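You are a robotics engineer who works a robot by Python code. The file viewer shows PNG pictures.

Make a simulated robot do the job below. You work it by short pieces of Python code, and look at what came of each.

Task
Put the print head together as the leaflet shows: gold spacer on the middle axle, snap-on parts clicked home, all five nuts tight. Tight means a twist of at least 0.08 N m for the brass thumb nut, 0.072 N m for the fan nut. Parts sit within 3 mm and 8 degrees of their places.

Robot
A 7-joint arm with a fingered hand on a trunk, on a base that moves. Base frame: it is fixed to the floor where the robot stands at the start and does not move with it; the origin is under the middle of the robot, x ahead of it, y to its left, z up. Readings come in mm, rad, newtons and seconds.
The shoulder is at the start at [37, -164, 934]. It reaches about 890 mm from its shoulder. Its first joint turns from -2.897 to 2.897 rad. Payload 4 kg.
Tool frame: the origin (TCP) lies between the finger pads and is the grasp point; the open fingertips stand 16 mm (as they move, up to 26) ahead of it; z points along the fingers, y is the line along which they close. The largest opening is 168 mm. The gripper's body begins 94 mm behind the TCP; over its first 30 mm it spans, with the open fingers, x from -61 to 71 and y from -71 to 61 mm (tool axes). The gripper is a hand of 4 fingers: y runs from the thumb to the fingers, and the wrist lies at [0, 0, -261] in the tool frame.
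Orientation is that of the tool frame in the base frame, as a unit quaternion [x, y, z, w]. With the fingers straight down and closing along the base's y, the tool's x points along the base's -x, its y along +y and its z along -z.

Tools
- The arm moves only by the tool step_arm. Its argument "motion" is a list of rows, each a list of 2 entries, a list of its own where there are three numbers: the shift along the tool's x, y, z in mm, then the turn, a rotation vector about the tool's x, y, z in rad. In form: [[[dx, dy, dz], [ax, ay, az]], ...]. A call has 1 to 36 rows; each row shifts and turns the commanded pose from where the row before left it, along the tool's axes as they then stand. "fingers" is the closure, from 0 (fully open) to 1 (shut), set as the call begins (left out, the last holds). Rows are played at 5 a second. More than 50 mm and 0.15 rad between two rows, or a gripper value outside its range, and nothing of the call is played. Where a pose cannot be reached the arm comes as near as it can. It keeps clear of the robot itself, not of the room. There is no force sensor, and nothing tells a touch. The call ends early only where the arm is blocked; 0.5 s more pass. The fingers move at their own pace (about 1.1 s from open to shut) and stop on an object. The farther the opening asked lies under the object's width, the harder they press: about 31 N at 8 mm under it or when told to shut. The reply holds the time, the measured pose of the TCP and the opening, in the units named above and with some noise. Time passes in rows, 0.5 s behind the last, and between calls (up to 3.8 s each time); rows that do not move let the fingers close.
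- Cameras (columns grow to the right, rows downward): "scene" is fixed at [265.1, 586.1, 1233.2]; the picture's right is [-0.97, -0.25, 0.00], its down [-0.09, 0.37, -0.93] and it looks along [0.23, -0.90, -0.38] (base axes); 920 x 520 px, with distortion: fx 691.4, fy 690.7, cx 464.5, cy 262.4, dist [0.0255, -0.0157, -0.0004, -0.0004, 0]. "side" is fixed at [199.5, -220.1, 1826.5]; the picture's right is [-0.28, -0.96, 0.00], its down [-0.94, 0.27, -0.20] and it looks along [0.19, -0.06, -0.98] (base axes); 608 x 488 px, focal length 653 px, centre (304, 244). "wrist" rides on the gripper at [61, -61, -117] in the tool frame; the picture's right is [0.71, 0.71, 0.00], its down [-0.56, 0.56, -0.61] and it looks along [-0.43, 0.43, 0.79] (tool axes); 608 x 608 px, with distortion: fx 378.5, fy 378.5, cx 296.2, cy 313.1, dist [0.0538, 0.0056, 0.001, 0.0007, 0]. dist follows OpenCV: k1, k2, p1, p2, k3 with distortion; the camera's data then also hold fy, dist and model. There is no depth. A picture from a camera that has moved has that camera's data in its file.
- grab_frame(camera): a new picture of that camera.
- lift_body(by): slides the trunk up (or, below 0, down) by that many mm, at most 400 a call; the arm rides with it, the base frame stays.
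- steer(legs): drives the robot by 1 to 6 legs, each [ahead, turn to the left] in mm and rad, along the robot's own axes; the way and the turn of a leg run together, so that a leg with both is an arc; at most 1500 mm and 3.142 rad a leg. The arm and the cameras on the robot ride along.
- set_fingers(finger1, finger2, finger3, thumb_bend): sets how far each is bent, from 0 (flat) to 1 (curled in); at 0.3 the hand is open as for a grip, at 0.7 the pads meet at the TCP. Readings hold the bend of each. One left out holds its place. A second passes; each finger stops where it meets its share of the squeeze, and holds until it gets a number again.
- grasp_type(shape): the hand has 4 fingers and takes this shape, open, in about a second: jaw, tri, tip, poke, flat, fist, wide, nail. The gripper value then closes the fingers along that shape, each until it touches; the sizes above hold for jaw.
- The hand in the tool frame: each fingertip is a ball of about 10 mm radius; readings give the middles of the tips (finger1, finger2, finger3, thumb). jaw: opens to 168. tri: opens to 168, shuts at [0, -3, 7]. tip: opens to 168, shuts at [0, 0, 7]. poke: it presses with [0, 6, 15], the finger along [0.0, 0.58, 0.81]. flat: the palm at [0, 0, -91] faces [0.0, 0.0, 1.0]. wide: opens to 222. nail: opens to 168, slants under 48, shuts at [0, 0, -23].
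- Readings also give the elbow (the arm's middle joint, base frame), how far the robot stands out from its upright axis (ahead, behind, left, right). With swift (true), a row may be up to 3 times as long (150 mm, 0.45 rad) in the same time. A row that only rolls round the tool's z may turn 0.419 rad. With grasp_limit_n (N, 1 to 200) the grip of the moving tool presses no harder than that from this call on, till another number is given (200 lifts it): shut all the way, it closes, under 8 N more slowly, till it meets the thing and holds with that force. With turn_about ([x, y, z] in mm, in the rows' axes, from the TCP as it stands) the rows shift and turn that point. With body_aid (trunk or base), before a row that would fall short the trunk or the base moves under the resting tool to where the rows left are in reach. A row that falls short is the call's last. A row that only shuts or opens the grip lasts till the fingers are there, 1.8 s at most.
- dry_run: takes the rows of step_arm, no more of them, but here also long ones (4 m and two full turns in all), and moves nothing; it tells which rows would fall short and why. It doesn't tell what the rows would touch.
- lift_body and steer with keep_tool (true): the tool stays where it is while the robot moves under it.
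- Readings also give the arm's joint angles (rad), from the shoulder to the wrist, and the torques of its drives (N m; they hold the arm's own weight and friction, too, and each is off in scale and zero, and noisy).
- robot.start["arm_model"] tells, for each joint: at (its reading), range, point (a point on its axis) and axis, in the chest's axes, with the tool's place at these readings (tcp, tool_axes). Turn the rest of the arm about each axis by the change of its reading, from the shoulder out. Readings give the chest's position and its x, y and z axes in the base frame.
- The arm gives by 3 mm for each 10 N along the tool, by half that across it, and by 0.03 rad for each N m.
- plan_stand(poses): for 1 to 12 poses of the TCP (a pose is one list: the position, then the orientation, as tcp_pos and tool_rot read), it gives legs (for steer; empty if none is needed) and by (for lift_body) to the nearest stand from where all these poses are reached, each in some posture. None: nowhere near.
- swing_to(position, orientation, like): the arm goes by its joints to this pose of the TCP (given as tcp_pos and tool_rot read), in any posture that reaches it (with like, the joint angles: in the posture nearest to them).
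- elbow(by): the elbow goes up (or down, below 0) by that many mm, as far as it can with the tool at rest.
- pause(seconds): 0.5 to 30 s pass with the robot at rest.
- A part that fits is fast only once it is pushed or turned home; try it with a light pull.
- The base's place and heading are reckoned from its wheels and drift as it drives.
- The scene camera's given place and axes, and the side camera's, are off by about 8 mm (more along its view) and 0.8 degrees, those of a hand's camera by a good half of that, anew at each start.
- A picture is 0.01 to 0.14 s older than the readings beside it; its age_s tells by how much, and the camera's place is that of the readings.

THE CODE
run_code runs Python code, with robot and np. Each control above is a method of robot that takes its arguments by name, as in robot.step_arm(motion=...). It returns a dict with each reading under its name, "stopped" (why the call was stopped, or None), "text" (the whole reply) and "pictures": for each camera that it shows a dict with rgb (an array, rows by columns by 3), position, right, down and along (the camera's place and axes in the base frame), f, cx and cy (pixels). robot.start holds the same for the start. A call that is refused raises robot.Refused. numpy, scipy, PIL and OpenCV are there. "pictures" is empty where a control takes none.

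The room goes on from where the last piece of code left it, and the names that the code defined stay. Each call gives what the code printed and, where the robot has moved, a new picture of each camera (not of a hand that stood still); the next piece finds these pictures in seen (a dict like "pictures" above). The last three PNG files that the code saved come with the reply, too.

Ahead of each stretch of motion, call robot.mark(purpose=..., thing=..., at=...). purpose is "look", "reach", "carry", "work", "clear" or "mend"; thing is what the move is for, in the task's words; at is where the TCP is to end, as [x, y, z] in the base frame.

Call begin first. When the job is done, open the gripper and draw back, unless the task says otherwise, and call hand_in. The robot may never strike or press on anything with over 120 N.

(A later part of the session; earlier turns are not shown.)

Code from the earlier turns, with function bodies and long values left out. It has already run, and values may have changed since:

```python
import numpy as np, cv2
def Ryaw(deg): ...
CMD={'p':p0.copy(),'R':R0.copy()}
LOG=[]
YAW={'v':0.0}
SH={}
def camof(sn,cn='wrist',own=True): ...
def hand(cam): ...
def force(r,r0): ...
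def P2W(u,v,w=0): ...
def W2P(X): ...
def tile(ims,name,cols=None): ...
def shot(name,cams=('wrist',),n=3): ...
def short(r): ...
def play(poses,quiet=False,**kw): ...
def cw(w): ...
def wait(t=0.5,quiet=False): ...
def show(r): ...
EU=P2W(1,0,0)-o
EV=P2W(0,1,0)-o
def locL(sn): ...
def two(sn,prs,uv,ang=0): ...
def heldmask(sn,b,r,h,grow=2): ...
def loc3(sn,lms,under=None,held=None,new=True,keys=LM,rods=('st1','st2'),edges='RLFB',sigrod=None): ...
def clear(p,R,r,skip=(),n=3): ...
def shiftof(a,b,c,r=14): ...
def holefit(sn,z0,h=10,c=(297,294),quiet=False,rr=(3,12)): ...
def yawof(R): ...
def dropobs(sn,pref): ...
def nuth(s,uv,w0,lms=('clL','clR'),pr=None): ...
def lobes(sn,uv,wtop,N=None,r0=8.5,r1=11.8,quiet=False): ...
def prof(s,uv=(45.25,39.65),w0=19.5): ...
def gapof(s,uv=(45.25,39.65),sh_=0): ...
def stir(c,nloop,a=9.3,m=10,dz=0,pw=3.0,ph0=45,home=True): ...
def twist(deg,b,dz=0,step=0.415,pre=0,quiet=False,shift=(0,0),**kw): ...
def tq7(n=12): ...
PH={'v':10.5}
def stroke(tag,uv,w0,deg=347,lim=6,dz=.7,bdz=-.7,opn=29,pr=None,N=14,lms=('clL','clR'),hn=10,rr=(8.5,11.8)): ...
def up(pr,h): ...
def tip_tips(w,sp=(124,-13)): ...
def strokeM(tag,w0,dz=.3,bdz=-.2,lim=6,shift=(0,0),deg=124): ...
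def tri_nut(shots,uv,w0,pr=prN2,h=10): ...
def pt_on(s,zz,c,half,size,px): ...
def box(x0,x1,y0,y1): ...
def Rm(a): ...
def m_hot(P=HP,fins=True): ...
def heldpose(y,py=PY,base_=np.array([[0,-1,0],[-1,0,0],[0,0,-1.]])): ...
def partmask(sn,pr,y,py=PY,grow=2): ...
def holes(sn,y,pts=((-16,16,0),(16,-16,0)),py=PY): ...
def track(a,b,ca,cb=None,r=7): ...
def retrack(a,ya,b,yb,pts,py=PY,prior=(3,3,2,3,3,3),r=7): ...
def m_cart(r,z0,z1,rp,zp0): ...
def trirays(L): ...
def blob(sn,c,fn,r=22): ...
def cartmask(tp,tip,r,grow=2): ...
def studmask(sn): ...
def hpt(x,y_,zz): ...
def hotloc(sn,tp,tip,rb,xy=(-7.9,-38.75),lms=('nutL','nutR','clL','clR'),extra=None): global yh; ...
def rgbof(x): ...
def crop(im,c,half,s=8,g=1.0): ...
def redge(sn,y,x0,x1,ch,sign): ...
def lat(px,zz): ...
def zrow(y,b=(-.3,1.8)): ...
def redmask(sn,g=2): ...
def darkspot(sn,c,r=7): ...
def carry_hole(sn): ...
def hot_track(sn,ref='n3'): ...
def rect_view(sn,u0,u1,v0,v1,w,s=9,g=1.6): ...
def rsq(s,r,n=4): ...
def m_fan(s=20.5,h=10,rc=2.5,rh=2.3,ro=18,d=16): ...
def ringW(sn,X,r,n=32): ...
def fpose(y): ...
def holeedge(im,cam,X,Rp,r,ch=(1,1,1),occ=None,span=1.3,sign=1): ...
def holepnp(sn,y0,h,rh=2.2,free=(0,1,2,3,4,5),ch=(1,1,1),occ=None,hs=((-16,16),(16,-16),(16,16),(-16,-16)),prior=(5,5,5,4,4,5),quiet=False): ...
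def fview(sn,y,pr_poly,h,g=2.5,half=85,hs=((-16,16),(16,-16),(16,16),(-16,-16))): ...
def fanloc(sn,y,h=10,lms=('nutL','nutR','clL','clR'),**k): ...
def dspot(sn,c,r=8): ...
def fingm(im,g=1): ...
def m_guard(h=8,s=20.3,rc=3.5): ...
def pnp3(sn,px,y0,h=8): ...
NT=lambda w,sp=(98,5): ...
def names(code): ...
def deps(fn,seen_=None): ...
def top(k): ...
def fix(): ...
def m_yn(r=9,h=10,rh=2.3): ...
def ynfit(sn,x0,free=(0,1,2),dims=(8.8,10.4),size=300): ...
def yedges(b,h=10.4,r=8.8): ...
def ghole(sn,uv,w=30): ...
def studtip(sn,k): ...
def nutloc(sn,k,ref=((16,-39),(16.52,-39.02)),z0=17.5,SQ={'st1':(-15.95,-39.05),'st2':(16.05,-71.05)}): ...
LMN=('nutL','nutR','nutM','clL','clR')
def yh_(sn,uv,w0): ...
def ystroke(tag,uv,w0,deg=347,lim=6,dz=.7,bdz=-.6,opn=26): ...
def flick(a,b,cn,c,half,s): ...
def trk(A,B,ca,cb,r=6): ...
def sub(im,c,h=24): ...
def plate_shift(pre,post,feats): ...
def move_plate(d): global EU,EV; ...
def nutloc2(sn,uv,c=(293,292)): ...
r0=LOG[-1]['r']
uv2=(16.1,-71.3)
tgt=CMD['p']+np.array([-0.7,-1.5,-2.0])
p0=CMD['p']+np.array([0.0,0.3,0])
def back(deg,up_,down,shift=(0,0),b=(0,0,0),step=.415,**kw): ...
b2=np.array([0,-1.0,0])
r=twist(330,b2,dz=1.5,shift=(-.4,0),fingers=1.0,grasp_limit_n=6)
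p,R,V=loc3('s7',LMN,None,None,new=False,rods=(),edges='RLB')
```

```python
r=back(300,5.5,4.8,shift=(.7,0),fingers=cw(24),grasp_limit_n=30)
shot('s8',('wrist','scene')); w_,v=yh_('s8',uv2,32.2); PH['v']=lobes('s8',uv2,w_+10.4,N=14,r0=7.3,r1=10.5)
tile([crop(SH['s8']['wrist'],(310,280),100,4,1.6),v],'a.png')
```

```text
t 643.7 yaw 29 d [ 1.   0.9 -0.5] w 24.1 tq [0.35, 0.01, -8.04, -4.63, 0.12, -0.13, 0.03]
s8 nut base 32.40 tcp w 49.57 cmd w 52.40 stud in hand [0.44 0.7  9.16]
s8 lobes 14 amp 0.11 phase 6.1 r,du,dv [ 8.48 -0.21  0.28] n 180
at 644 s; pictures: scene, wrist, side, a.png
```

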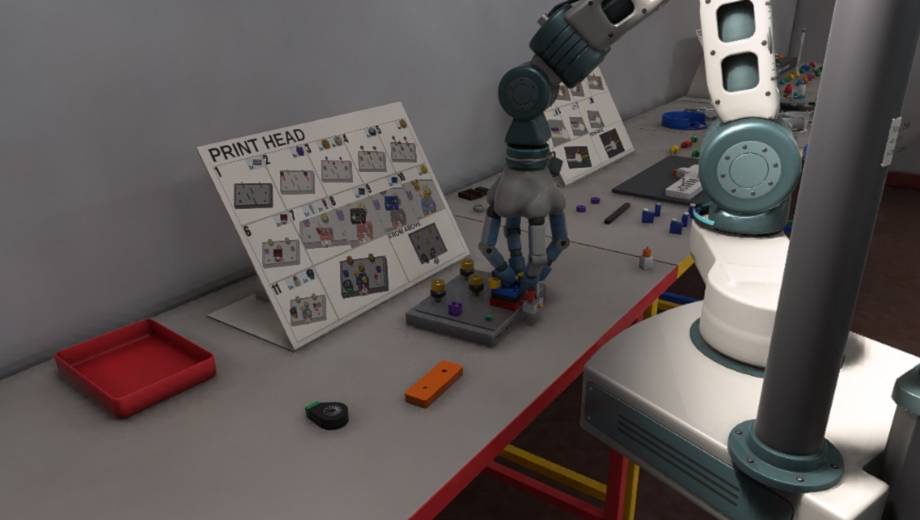

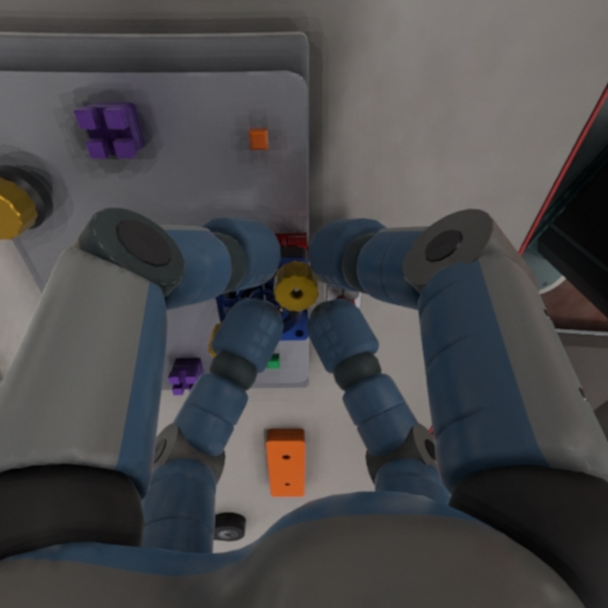

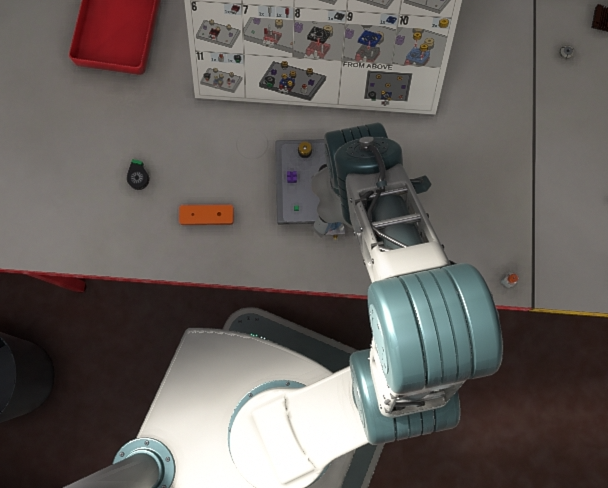

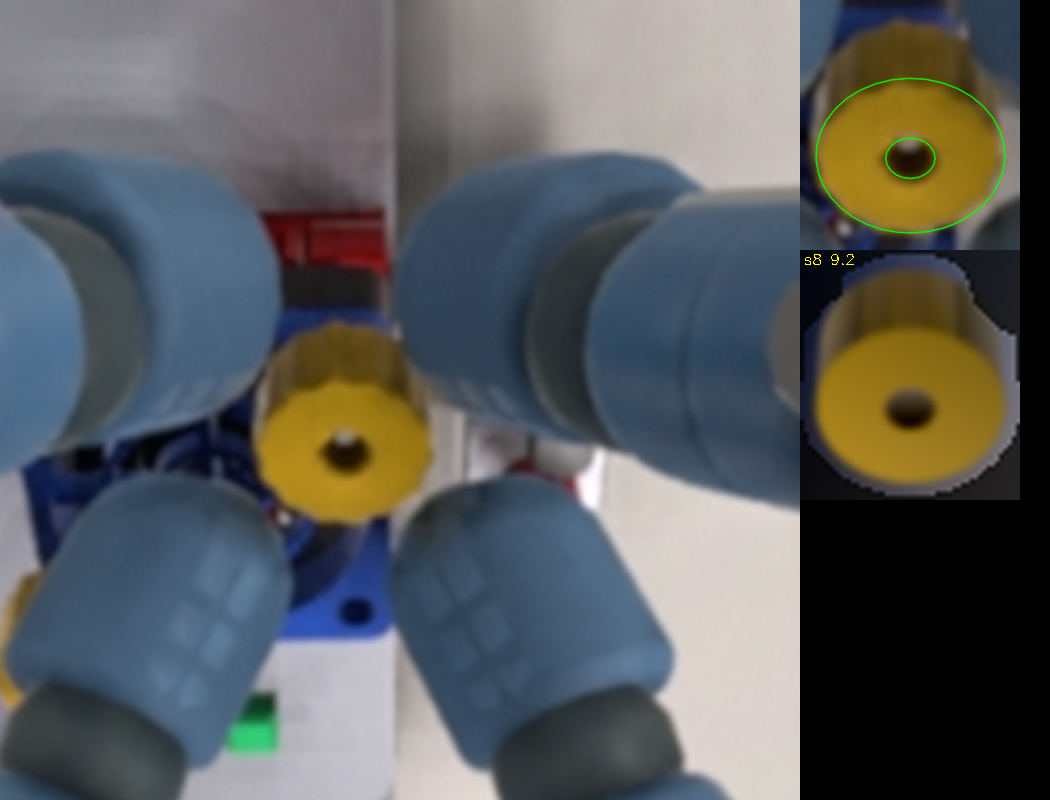

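```python
def st2(tag,w0,deg=300,lim=6,want=49.8):
    global HW
    r=twist(deg,bS,dz=0,pre=1,fingers=1.0,grasp_limit_n=lim); T=r['joint torques'][6]; print('   ',r['joint torques'])
    if abs(T)>0.07: shot(tag+'g'); return None,T
    r=back(deg,5.5,5.5-float(np.clip(want-HW,-.5,.5)),shift=SHF.copy(),fingers=cw(24),grasp_limit_n=30); shot(tag)
    w_,v=yh_(tag,uv2,w0); p,R=hand(camof(tag)); HW=W2P(p)[2]; e=(P2W(*uv2,40)-p)@R-[-.25,.75,0]; SHF[:]=.6*(R@np.r_[e[:2],0])[:2]
    assert np.hypot(*e[:2])<2 and abs(r['joint torques'][6])<.1
    ph=lobes(tag,uv2,w_+10.4,N=14,quiet=True,r0=7.3,r1=10.5); per=360/14; print('   lobe lag %.1f'%((ph-(PH['v']-deg)+per/2)%per-per/2)); PH['v']=ph
    return w_,T
bS=np.array([0.3,0,0]); HW=49.57; SHF=np.array([-.3,-.2])
for tag in ('s9','s10'):
    w2,T=st2(tag,w_-.6)
    if w2 is None: break
    w_=w2
tile([crop(SH[k]['wrist'],(310,285),55,5,2.0) for k in list(SH)[-3:]],'a.png')
```

```text
t 647.9 yaw -271 q7 3.011 d [ 0.9  0.6 -0.8] w 13.8 tq7 -0.03
    [0.63, 0.17, -6.53, -5.92, 0.74, -0.22, -0.03]
t 652.6 yaw 29 d [ 0.8 -0.3 -2.3] w 24.8 tq [0.92, 0.3, -7.5, -5.01, -0.02, -0.02, -0.04]
s9 nut base 31.69 tcp w 49.80 cmd w 52.63 stud in hand [-0.22  1.14 10.11]
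   lobe lag -3.1
t 656.8 yaw -271 q7 3.011 d [ 1.1 -0.1 -2.8] w 13.7 tq7 -0.03
    [0.66, -0.02, -5.69, -4.68, 0.53, 0.2, -0.03]
t 661.4 yaw 29 d [ 1.5  0.3 -0.4] w 22.8 tq [0.39, 0.11, -7.88, -4.68, 0.01, -0.12, 0.02]
s10 nut base 31.15 tcp w 50.06 cmd w 52.63 stud in hand [-0.03  0.25 10.92]
   lobe lag 3.8
at 661 s; pictures: scene, wrist, side, a.png
```

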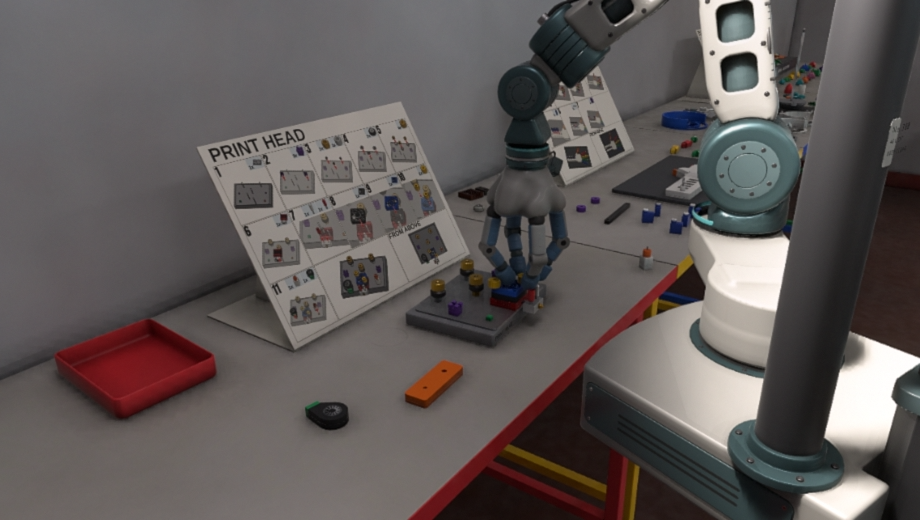

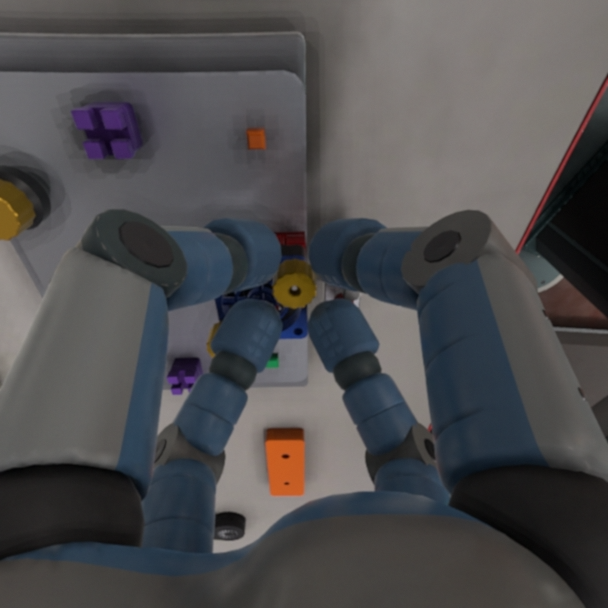

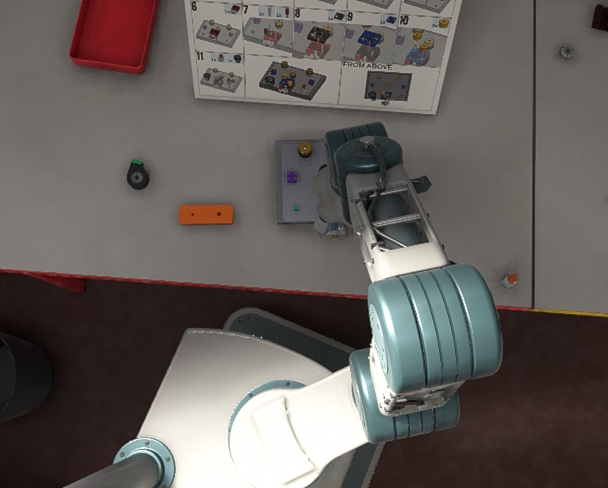

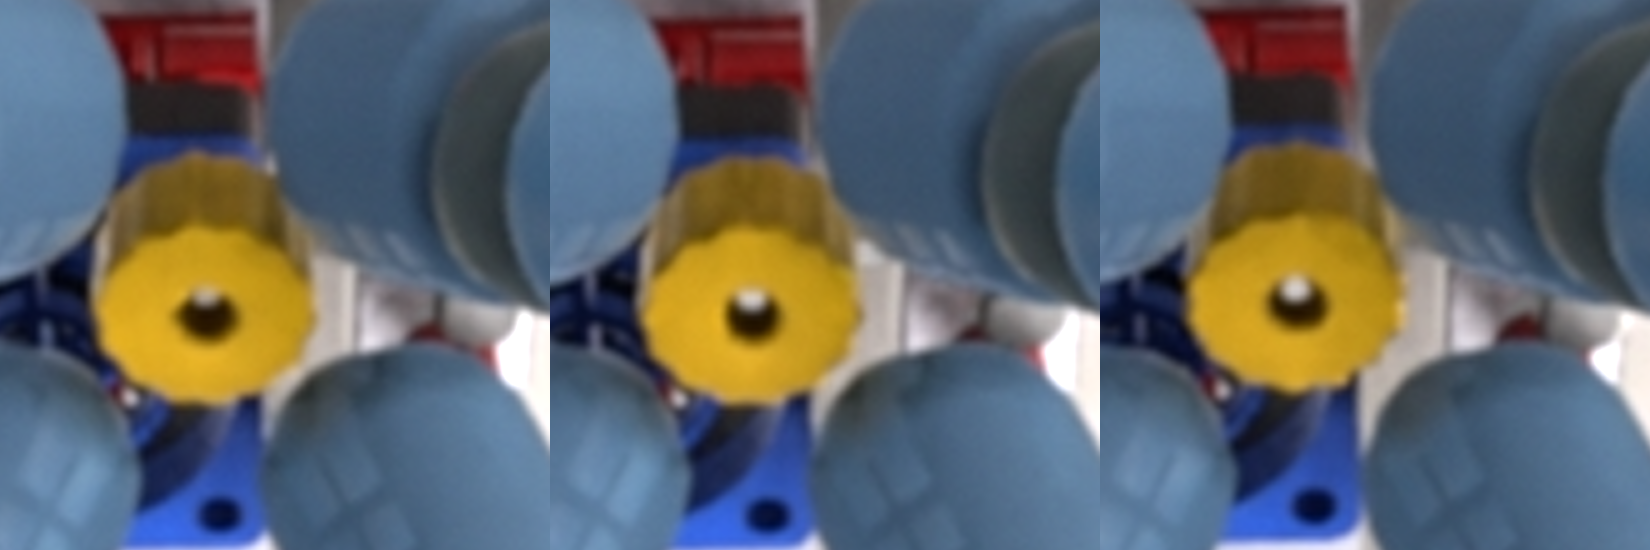

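```python
def st2(tag,w0,deg=300,lim=6,want=49.5,dz=.5):
    global HW
    r=twist(deg,bS,dz=dz,pre=1,fingers=1.0,grasp_limit_n=lim); T=r['joint torques'][6]; print('   ',r['joint torques'])
    if abs(T)>0.06: shot(tag+'g'); return None,T
    r=back(deg,5.5+dz,5.5-float(np.clip(want-HW,-.6,.5)),shift=SHF.copy(),fingers=cw(24),grasp_limit_n=30); shot(tag)
    w_,v=yh_(tag,uv2,w0); p,R=hand(camof(tag)); HW=W2P(p)[2]; e=(P2W(*uv2,40)-p)@R-[-.25,.75,0]; SHF[:]=.6*(R@np.r_[e[:2],0])[:2]
    assert np.hypot(*e[:2])<2 and abs(r['joint torques'][6])<.1
    ph=lobes(tag,uv2,w_+10.4,N=14,quiet=True,r0=7.3,r1=10.5); per=360/14; print('   lobe lag %.1f'%((ph-(PH['v']-deg)+per/2)%per-per/2)); PH['v']=ph
    return w_,T
w2,T=st2('s11',w_-.6)
if w2: w_=w2
tile([crop(SH[k]['wrist'],(310,285),55,5,2.0) for k in list(SH)[-3:]],'a.png')
```

```text
t 665.6 yaw -271 q7 3.011 d [ 1.9 -0.3 -0.2] w 11.7 tq7 0.01
    [0.34, -0.1, -5.51, -4.71, 0.38, 0.0, 0.01]
t 670.3 yaw 29 d [ 1.5  0.8 -0.2] w 24.3 tq [0.39, 0.0, -7.58, -4.75, 0.14, -0.16, 0.03]
s11 nut base 30.57 tcp w 49.89 cmd w 52.07 stud in hand [-0.23 -0.33 11.32]
   lobe lag 1.1
at 670 s; pictures: scene, wrist, side, a.png
```

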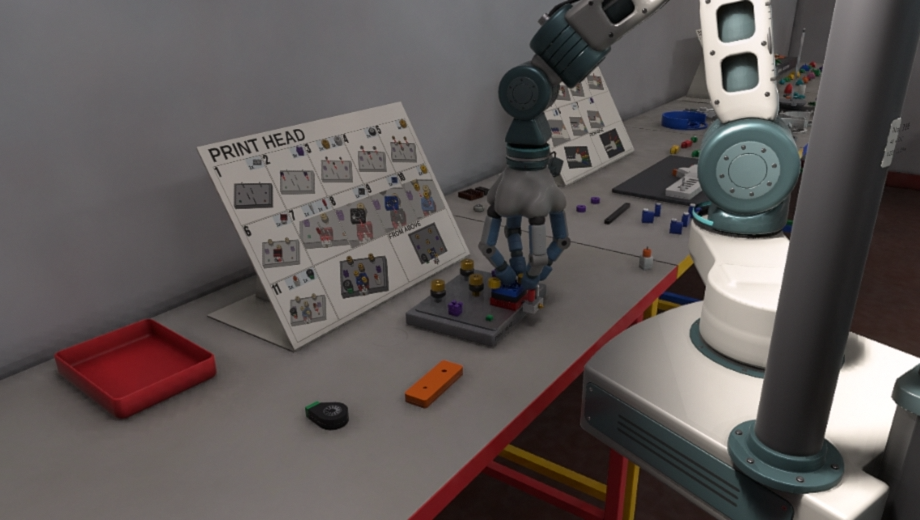

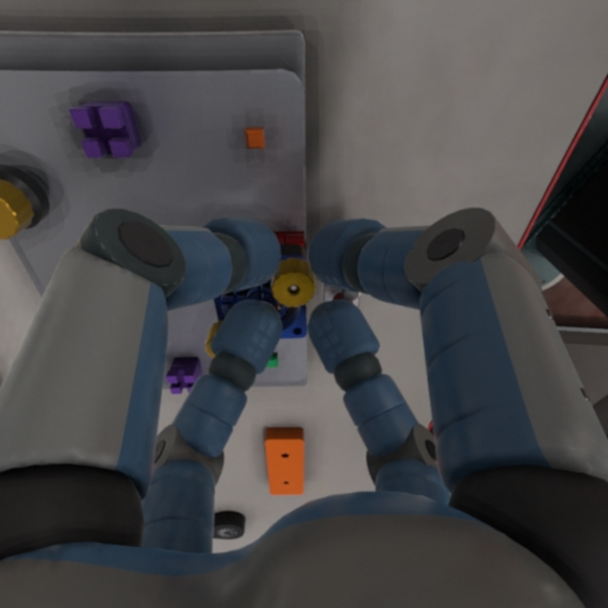

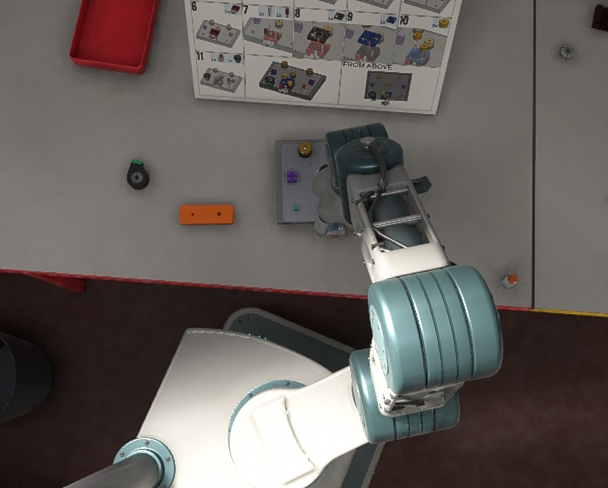

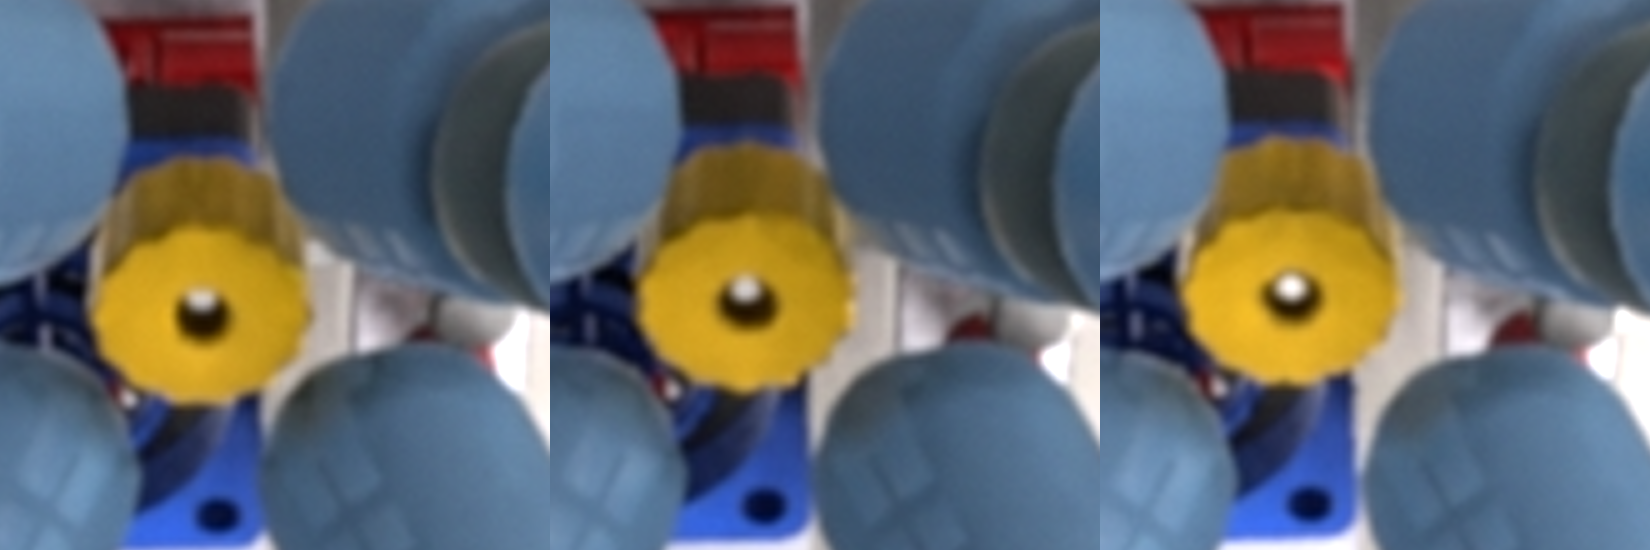

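```python
r=play([(CMD['p']+CMD['R']@np.array([0,-.7,.8]),CMD['R'])],quiet=True)
for k,dg in enumerate((105,90,90)):
    r=twist(dg,np.array([.1,-.1,0]),dz=.25,pre=1 if k==0 else 0,fingers=1.0,grasp_limit_n=7); T=r['joint torques'][6]; print('  ',r['fingertips'],r['joint torques'])
    if T>.05: break
shot('s12'); p,R,V=loc3('s12',LMN,None,None,new=False,rods=(),edges='RLB'); print(W2P(p),(P2W(*uv2,40)-p)@R)
tile([crop(SH['s12']['wrist'],(297,285),60,7,2.2)],'a.png')
```

```text
t 673.1 yaw -76 q7 -0.328 d [ 2.3  0.8 -0.7] w 13.6 tq7 0.02
   [[14.9, 0.5, 5.9], [-0.1, 16.0, 6.1], [-15.7, 0.0, 5.8], [0.1, -15.2, 6.3]] [0.99, 0.37, -7.72, -5.55, 0.42, -0.69, 0.02]
t 674.6 yaw -166 q7 1.236 d [ 1.9  1.5 -1. ] w 13.7 tq7 0.03
   [[14.9, 0.5, 5.9], [-0.1, 16.0, 6.1], [-15.7, 0.0, 5.8], [-0.4, -15.3, 7.2]] [1.21, 1.18, -6.66, -4.79, 0.63, -0.46, 0.03]
t 675.9 yaw -256 q7 2.789 d [2.4 0.4 0.3] w 13.6 tq7 0.05
   [[14.9, 0.5, 5.9], [-0.1, 16.0, 6.1], [-15.7, 0.0, 5.8], [-0.4, -15.3, 7.2]] [0.97, 0.57, -5.88, -3.57, 0.41, 0.21, 0.05]
s12 hand [ 421.09 -350.02  822.18] off [ 3.16  3.04 -1.34] tilt [ 4. -0.] {'orange': [0.7, 0.3], 'axM@12': [0.1, -0.2], 'purpL': [-0.4, -0.6], 'purpR': [-0.5, 0.1]}
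[ 16.32 -70.42  49.18] [-0.62  0.7   9.18]
at 676 s; pictures: scene, wrist, side, a.png
```

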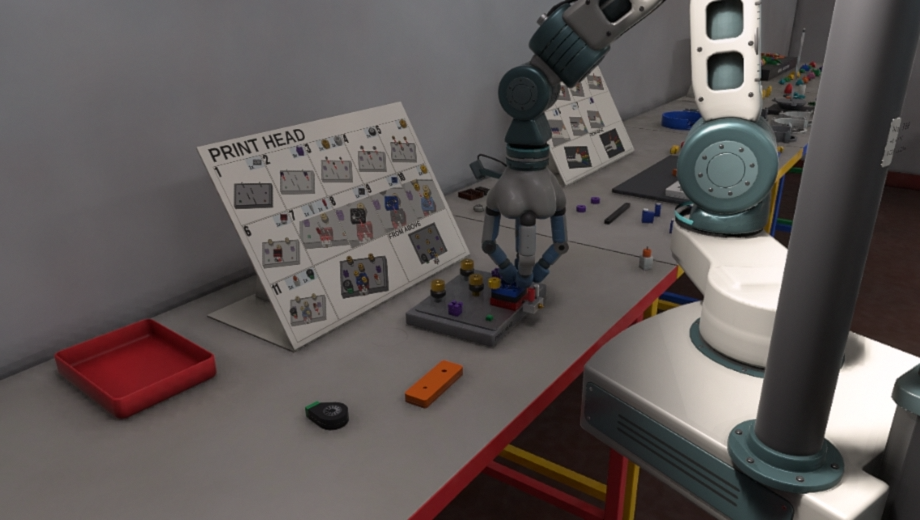

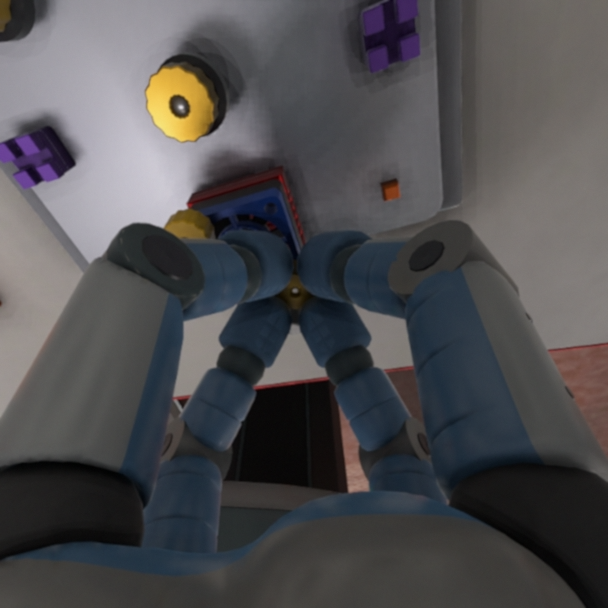

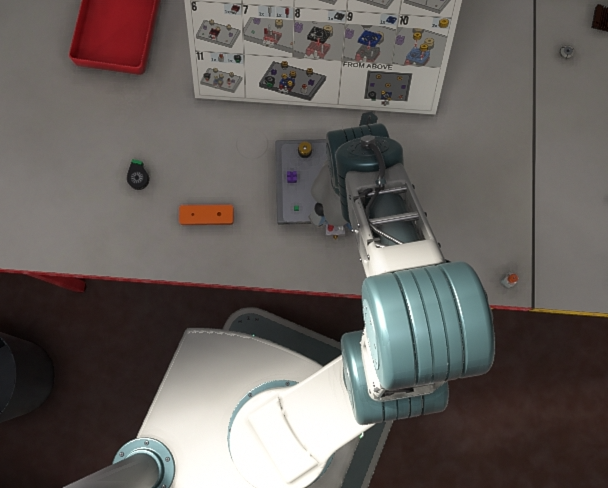

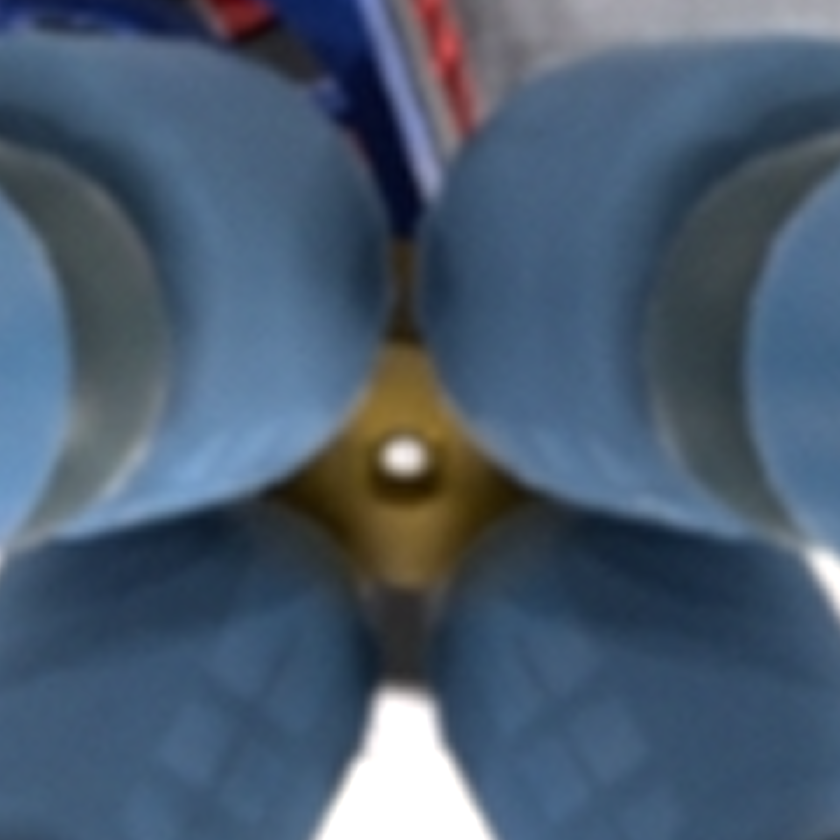

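```python
r=twist(15,np.array([.1,-.1,0]),dz=0); T=[r['joint torques'][6],wait(.5,True)['joint torques'][6]]; print(T,r['fingertips'])
shot('s13'); tile([crop(SH[k]['wrist'],(297,290),35,10,2.2) for k in ('s12','s13','r16')],'a.png')
```

```text
t 676.8 yaw -271 q7 3.009 d [2.4 0.1 0.5] w 13.6 tq7 0.08
[0.08, 0.04] [[14.9, 0.5, 5.9], [-0.1, 16.0, 6.1], [-15.7, 0.0, 5.8], [-0.4, -15.3, 7.2]]
at 677 s; pictures: scene, wrist, side, a.png
```

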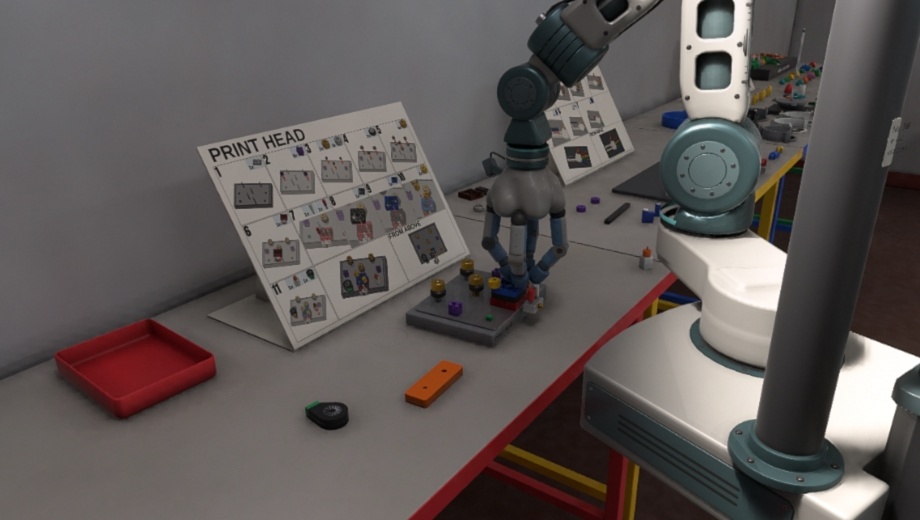

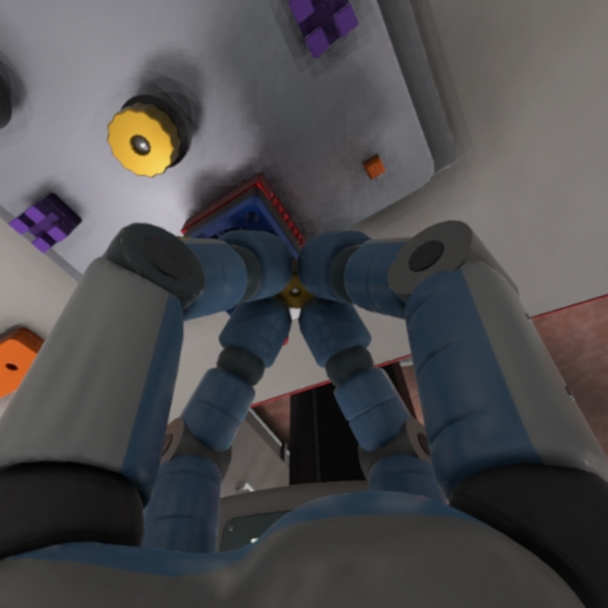

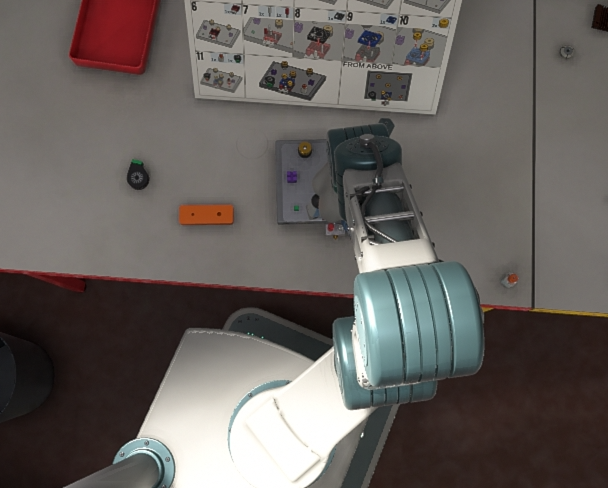

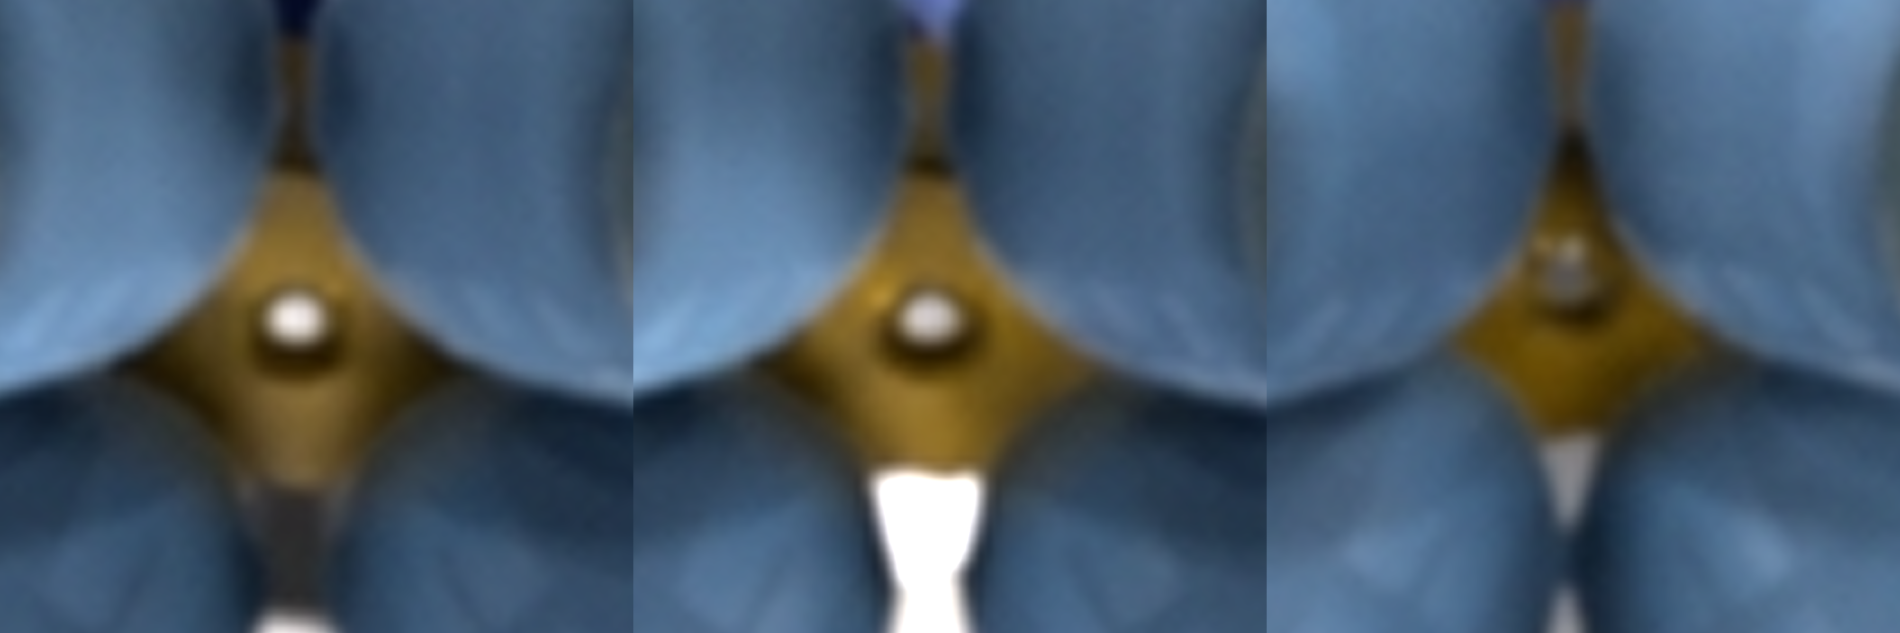

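```python
r=play([(CMD['p']+[0,0,1.5],CMD['R']),(CMD['p']+[0,0,6.6],CMD['R'])],fingers=cw(24),grasp_limit_n=30,quiet=True) if False else None
def back2(deg,up_,down,shift=(0,0),step=.415,**kw):
    tot=-np.radians(deg); n=1
    while True:
        sp=np.minimum(1,np.minimum(np.arange(1,n+1)/1.6,np.arange(n,0,-1)/1.6)); f=sp/sp.sum()
        if abs(tot)*f.max()<=step: break
        n+=1
    Z=[0.,0.,0.]; rows=[[[0.,0.,-.25*up_],Z],[[0.,0.,-.75*up_],Z]]; a0=0
    for a in f:
        s_=Ryaw(YAW['v']+deg*a0).T@np.array([shift[0],shift[1],0])*a; rows.append([[float(v) for v in s_],[0.,0.,float(tot*a)]]); a0+=a
    rows+=[[[0.,0.,float(down*.4)],Z],[[0.,0.,float(down*.6)],Z]]
    r=robot.step_arm(motion=rows,**kw)
    YAW['v']+=deg; CMD['R']=Ryaw(YAW['v']); CMD['p']=CMD['p']+[shift[0],shift[1],up_-down]
    LOG.append({'cmd':(CMD['p'].copy(),CMD['R'].copy()),'r':{k:v for k,v in r.items() if k!='pictures'}})
    if short(r): show(r); raise RuntimeError('fell short')
    print('t',r['time_s'],'yaw',YAW['v'],'d',np.round(np.array(r['tcp_pos'])-CMD['p'],1),'w',r['grip_width'],'tq',r['joint torques']); return r
r=back2(120,6.8,6.0,shift=(.4,0),fingers=cw(24),grasp_limit_n=30)
shot('s14'); w_,v=yh_('s14',uv2,30.1); PH['v']=lobes('s14',uv2,w_+10.4,N=14,r0=7.3,r1=10.5)
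tile([crop(SH['s14']['wrist'],(297,285),100,4,1.8),v],'a.png')
```

```text
t 679.7 yaw -151 d [ 2.3  0.5 -0.8] w 23.5 tq [0.23, 0.4, -6.77, -4.59, 0.01, -0.15, 0.02]
s14 nut base 29.12 tcp w 48.00 cmd w 51.32 stud in hand [-1.39 -0.46 10.88]
s14 lobes 14 amp 0.07 phase 14.6 r,du,dv [ 8.43 -0.11  0.68] n 180
at 680 s; pictures: scene, wrist, side, a.png
```

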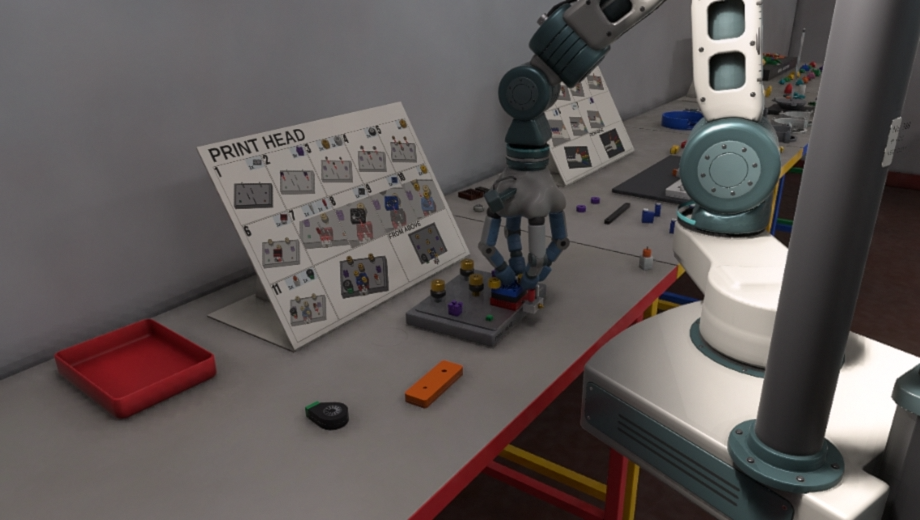

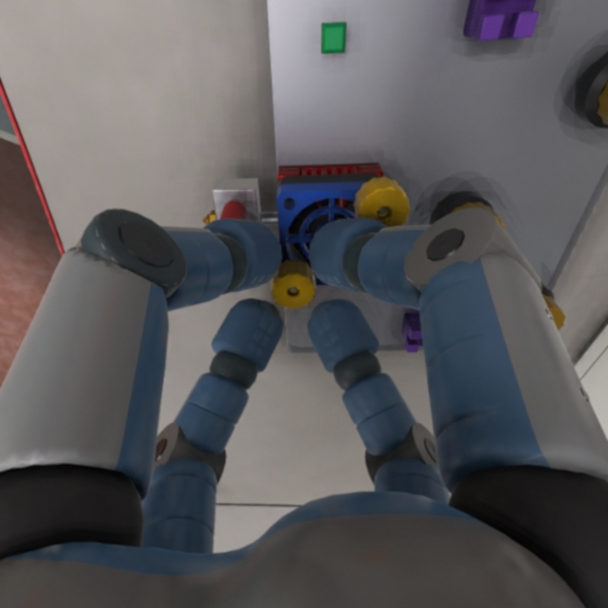

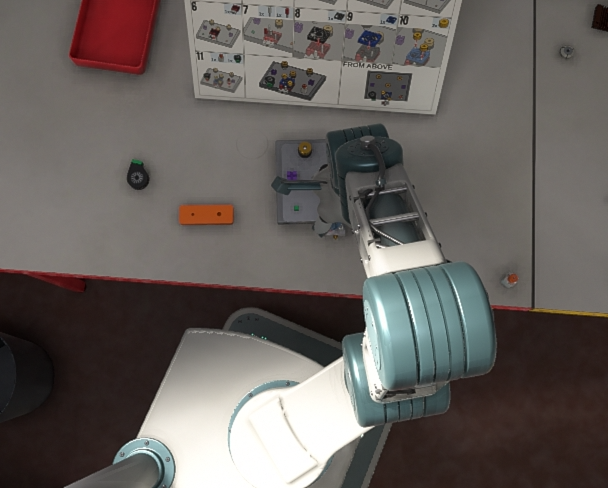

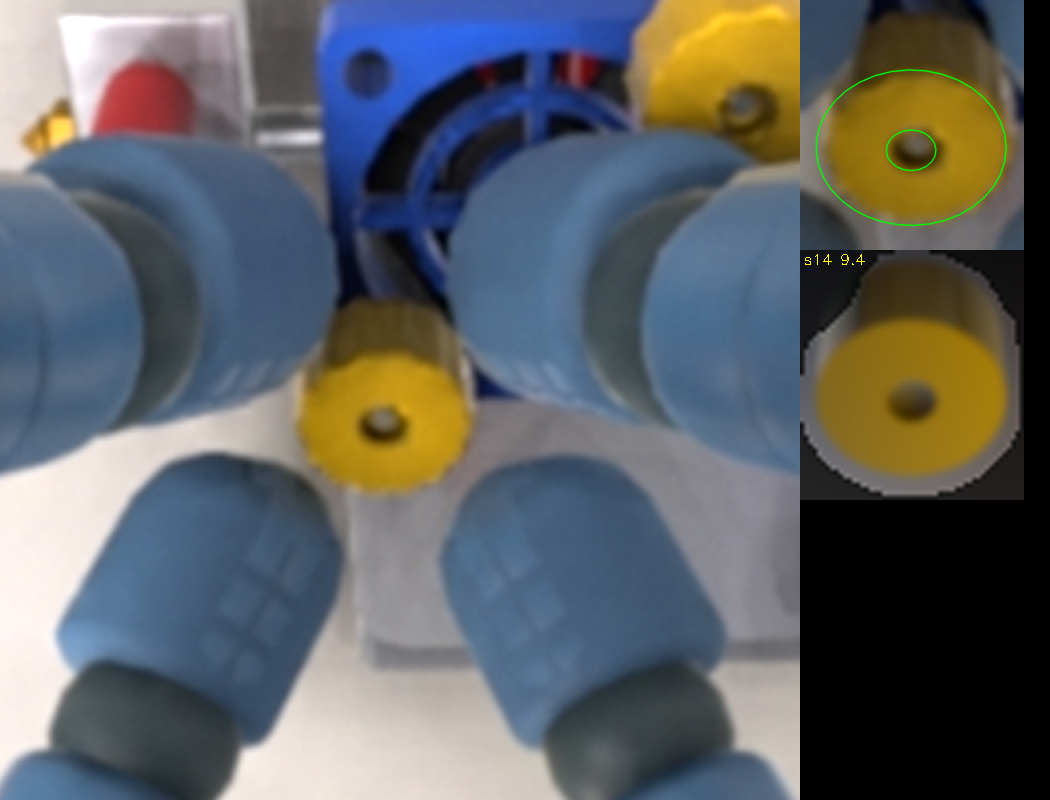

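```python
r=twist(30,np.array([-.3,-.3,0]),dz=.5,pre=2,fingers=1.0,grasp_limit_n=9); T=[r['joint torques'][6],wait(.5,True)['joint torques'][6]]; print(T,r['fingertips'],r['joint torques'])
shot('s15'); tile([crop(SH[k]['wrist'],(297,290),45,9,2.2) for k in ('s15',)],'a.png')
```

```text
t 681.2 yaw -181 q7 1.485 d [ 3.3  0.7 -0.9] w 13.9 tq7 0.06
[0.06, 0.02] [[16.0, -0.7, 6.3], [-0.1, 14.7, 6.1], [-15.3, -0.4, 7.2], [0.3, -16.5, 5.4]] [0.43, 0.17, -7.81, -5.22, 0.29, -0.24, 0.06]
at 682 s; pictures: scene, wrist, side, a.png
```

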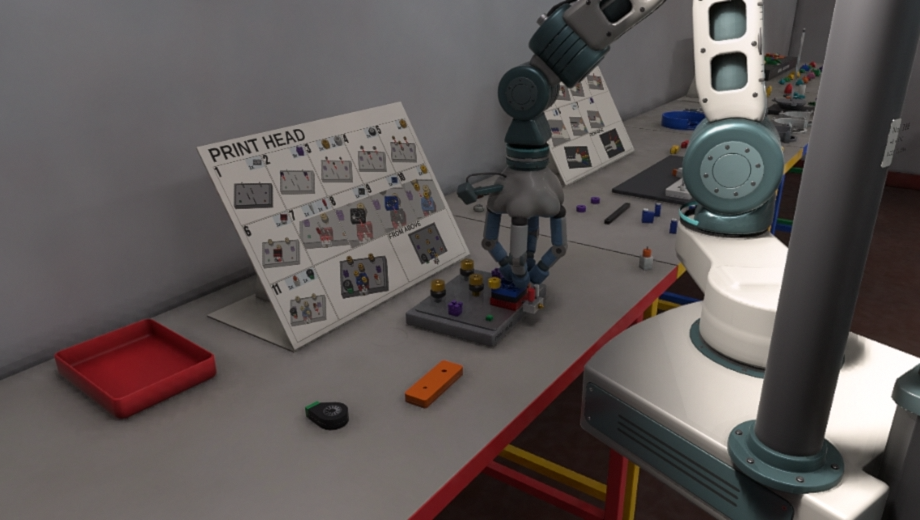

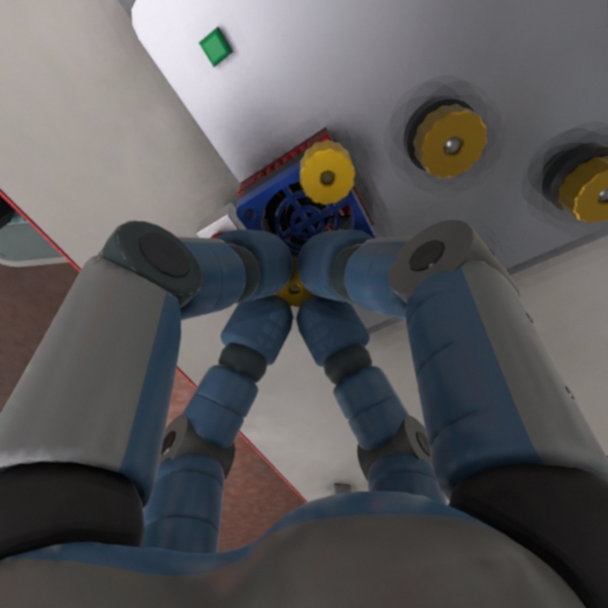

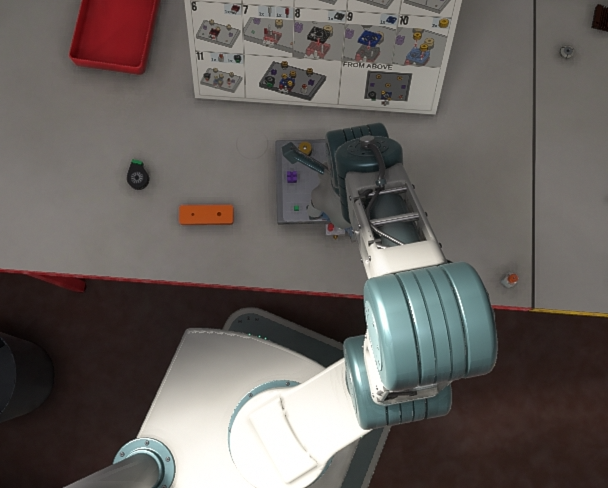

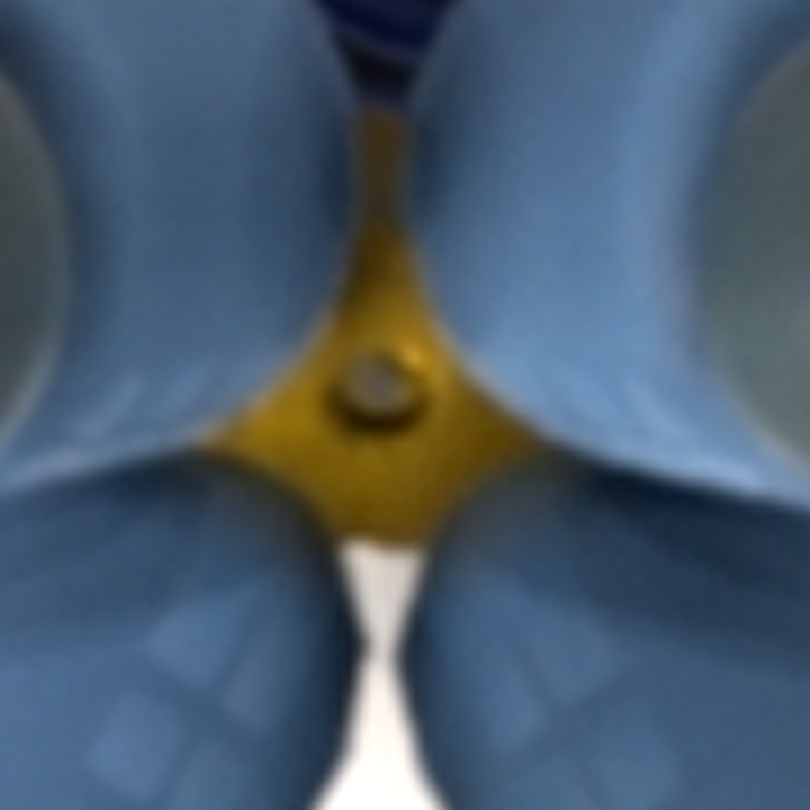

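```python
r=twist(75,np.array([0,-.5,0]),dz=-.1,shift=(.3,0)); T=[r['joint torques'][6],wait(.5,True)['joint torques'][6]]; print(T,r['fingertips'],r['joint torques'])
shot('s16'); tile([crop(SH[k]['wrist'],(297,290),45,9,2.2) for k in ('s12','s16',)],'a.png')
p,R,V=loc3('s16',LMN,None,None,new=False,rods=(),edges='RLB'); print(W2P(p),(P2W(*uv2,40)-p)@R)
```

```text
t 683.0 yaw -256 q7 2.775 d [2.2 1.4 1.6] w 13.6 tq7 0.1
[0.1, 0.14] [[14.8, 0.4, 5.6], [-0.6, 15.8, 6.0], [-15.3, -0.4, 7.2], [-0.2, -15.8, 5.3]] [0.81, 0.81, -5.8, -4.86, 0.55, -0.48, 0.1]
s16 hand [ 421.09 -349.98  823.95] off [3.04 2.86 0.03] tilt [-0. -0.] {'orange': [0.1, -0.1], 'axM@12': [-0.0, 0.2], 'purpL': [-0.3, -0.2], 'purpR': [-0.9, 1.1]}
[ 16.28 -70.43  50.95] [-0.58  0.68 10.95]
at 683 s; pictures: scene, wrist, side, a.png
```

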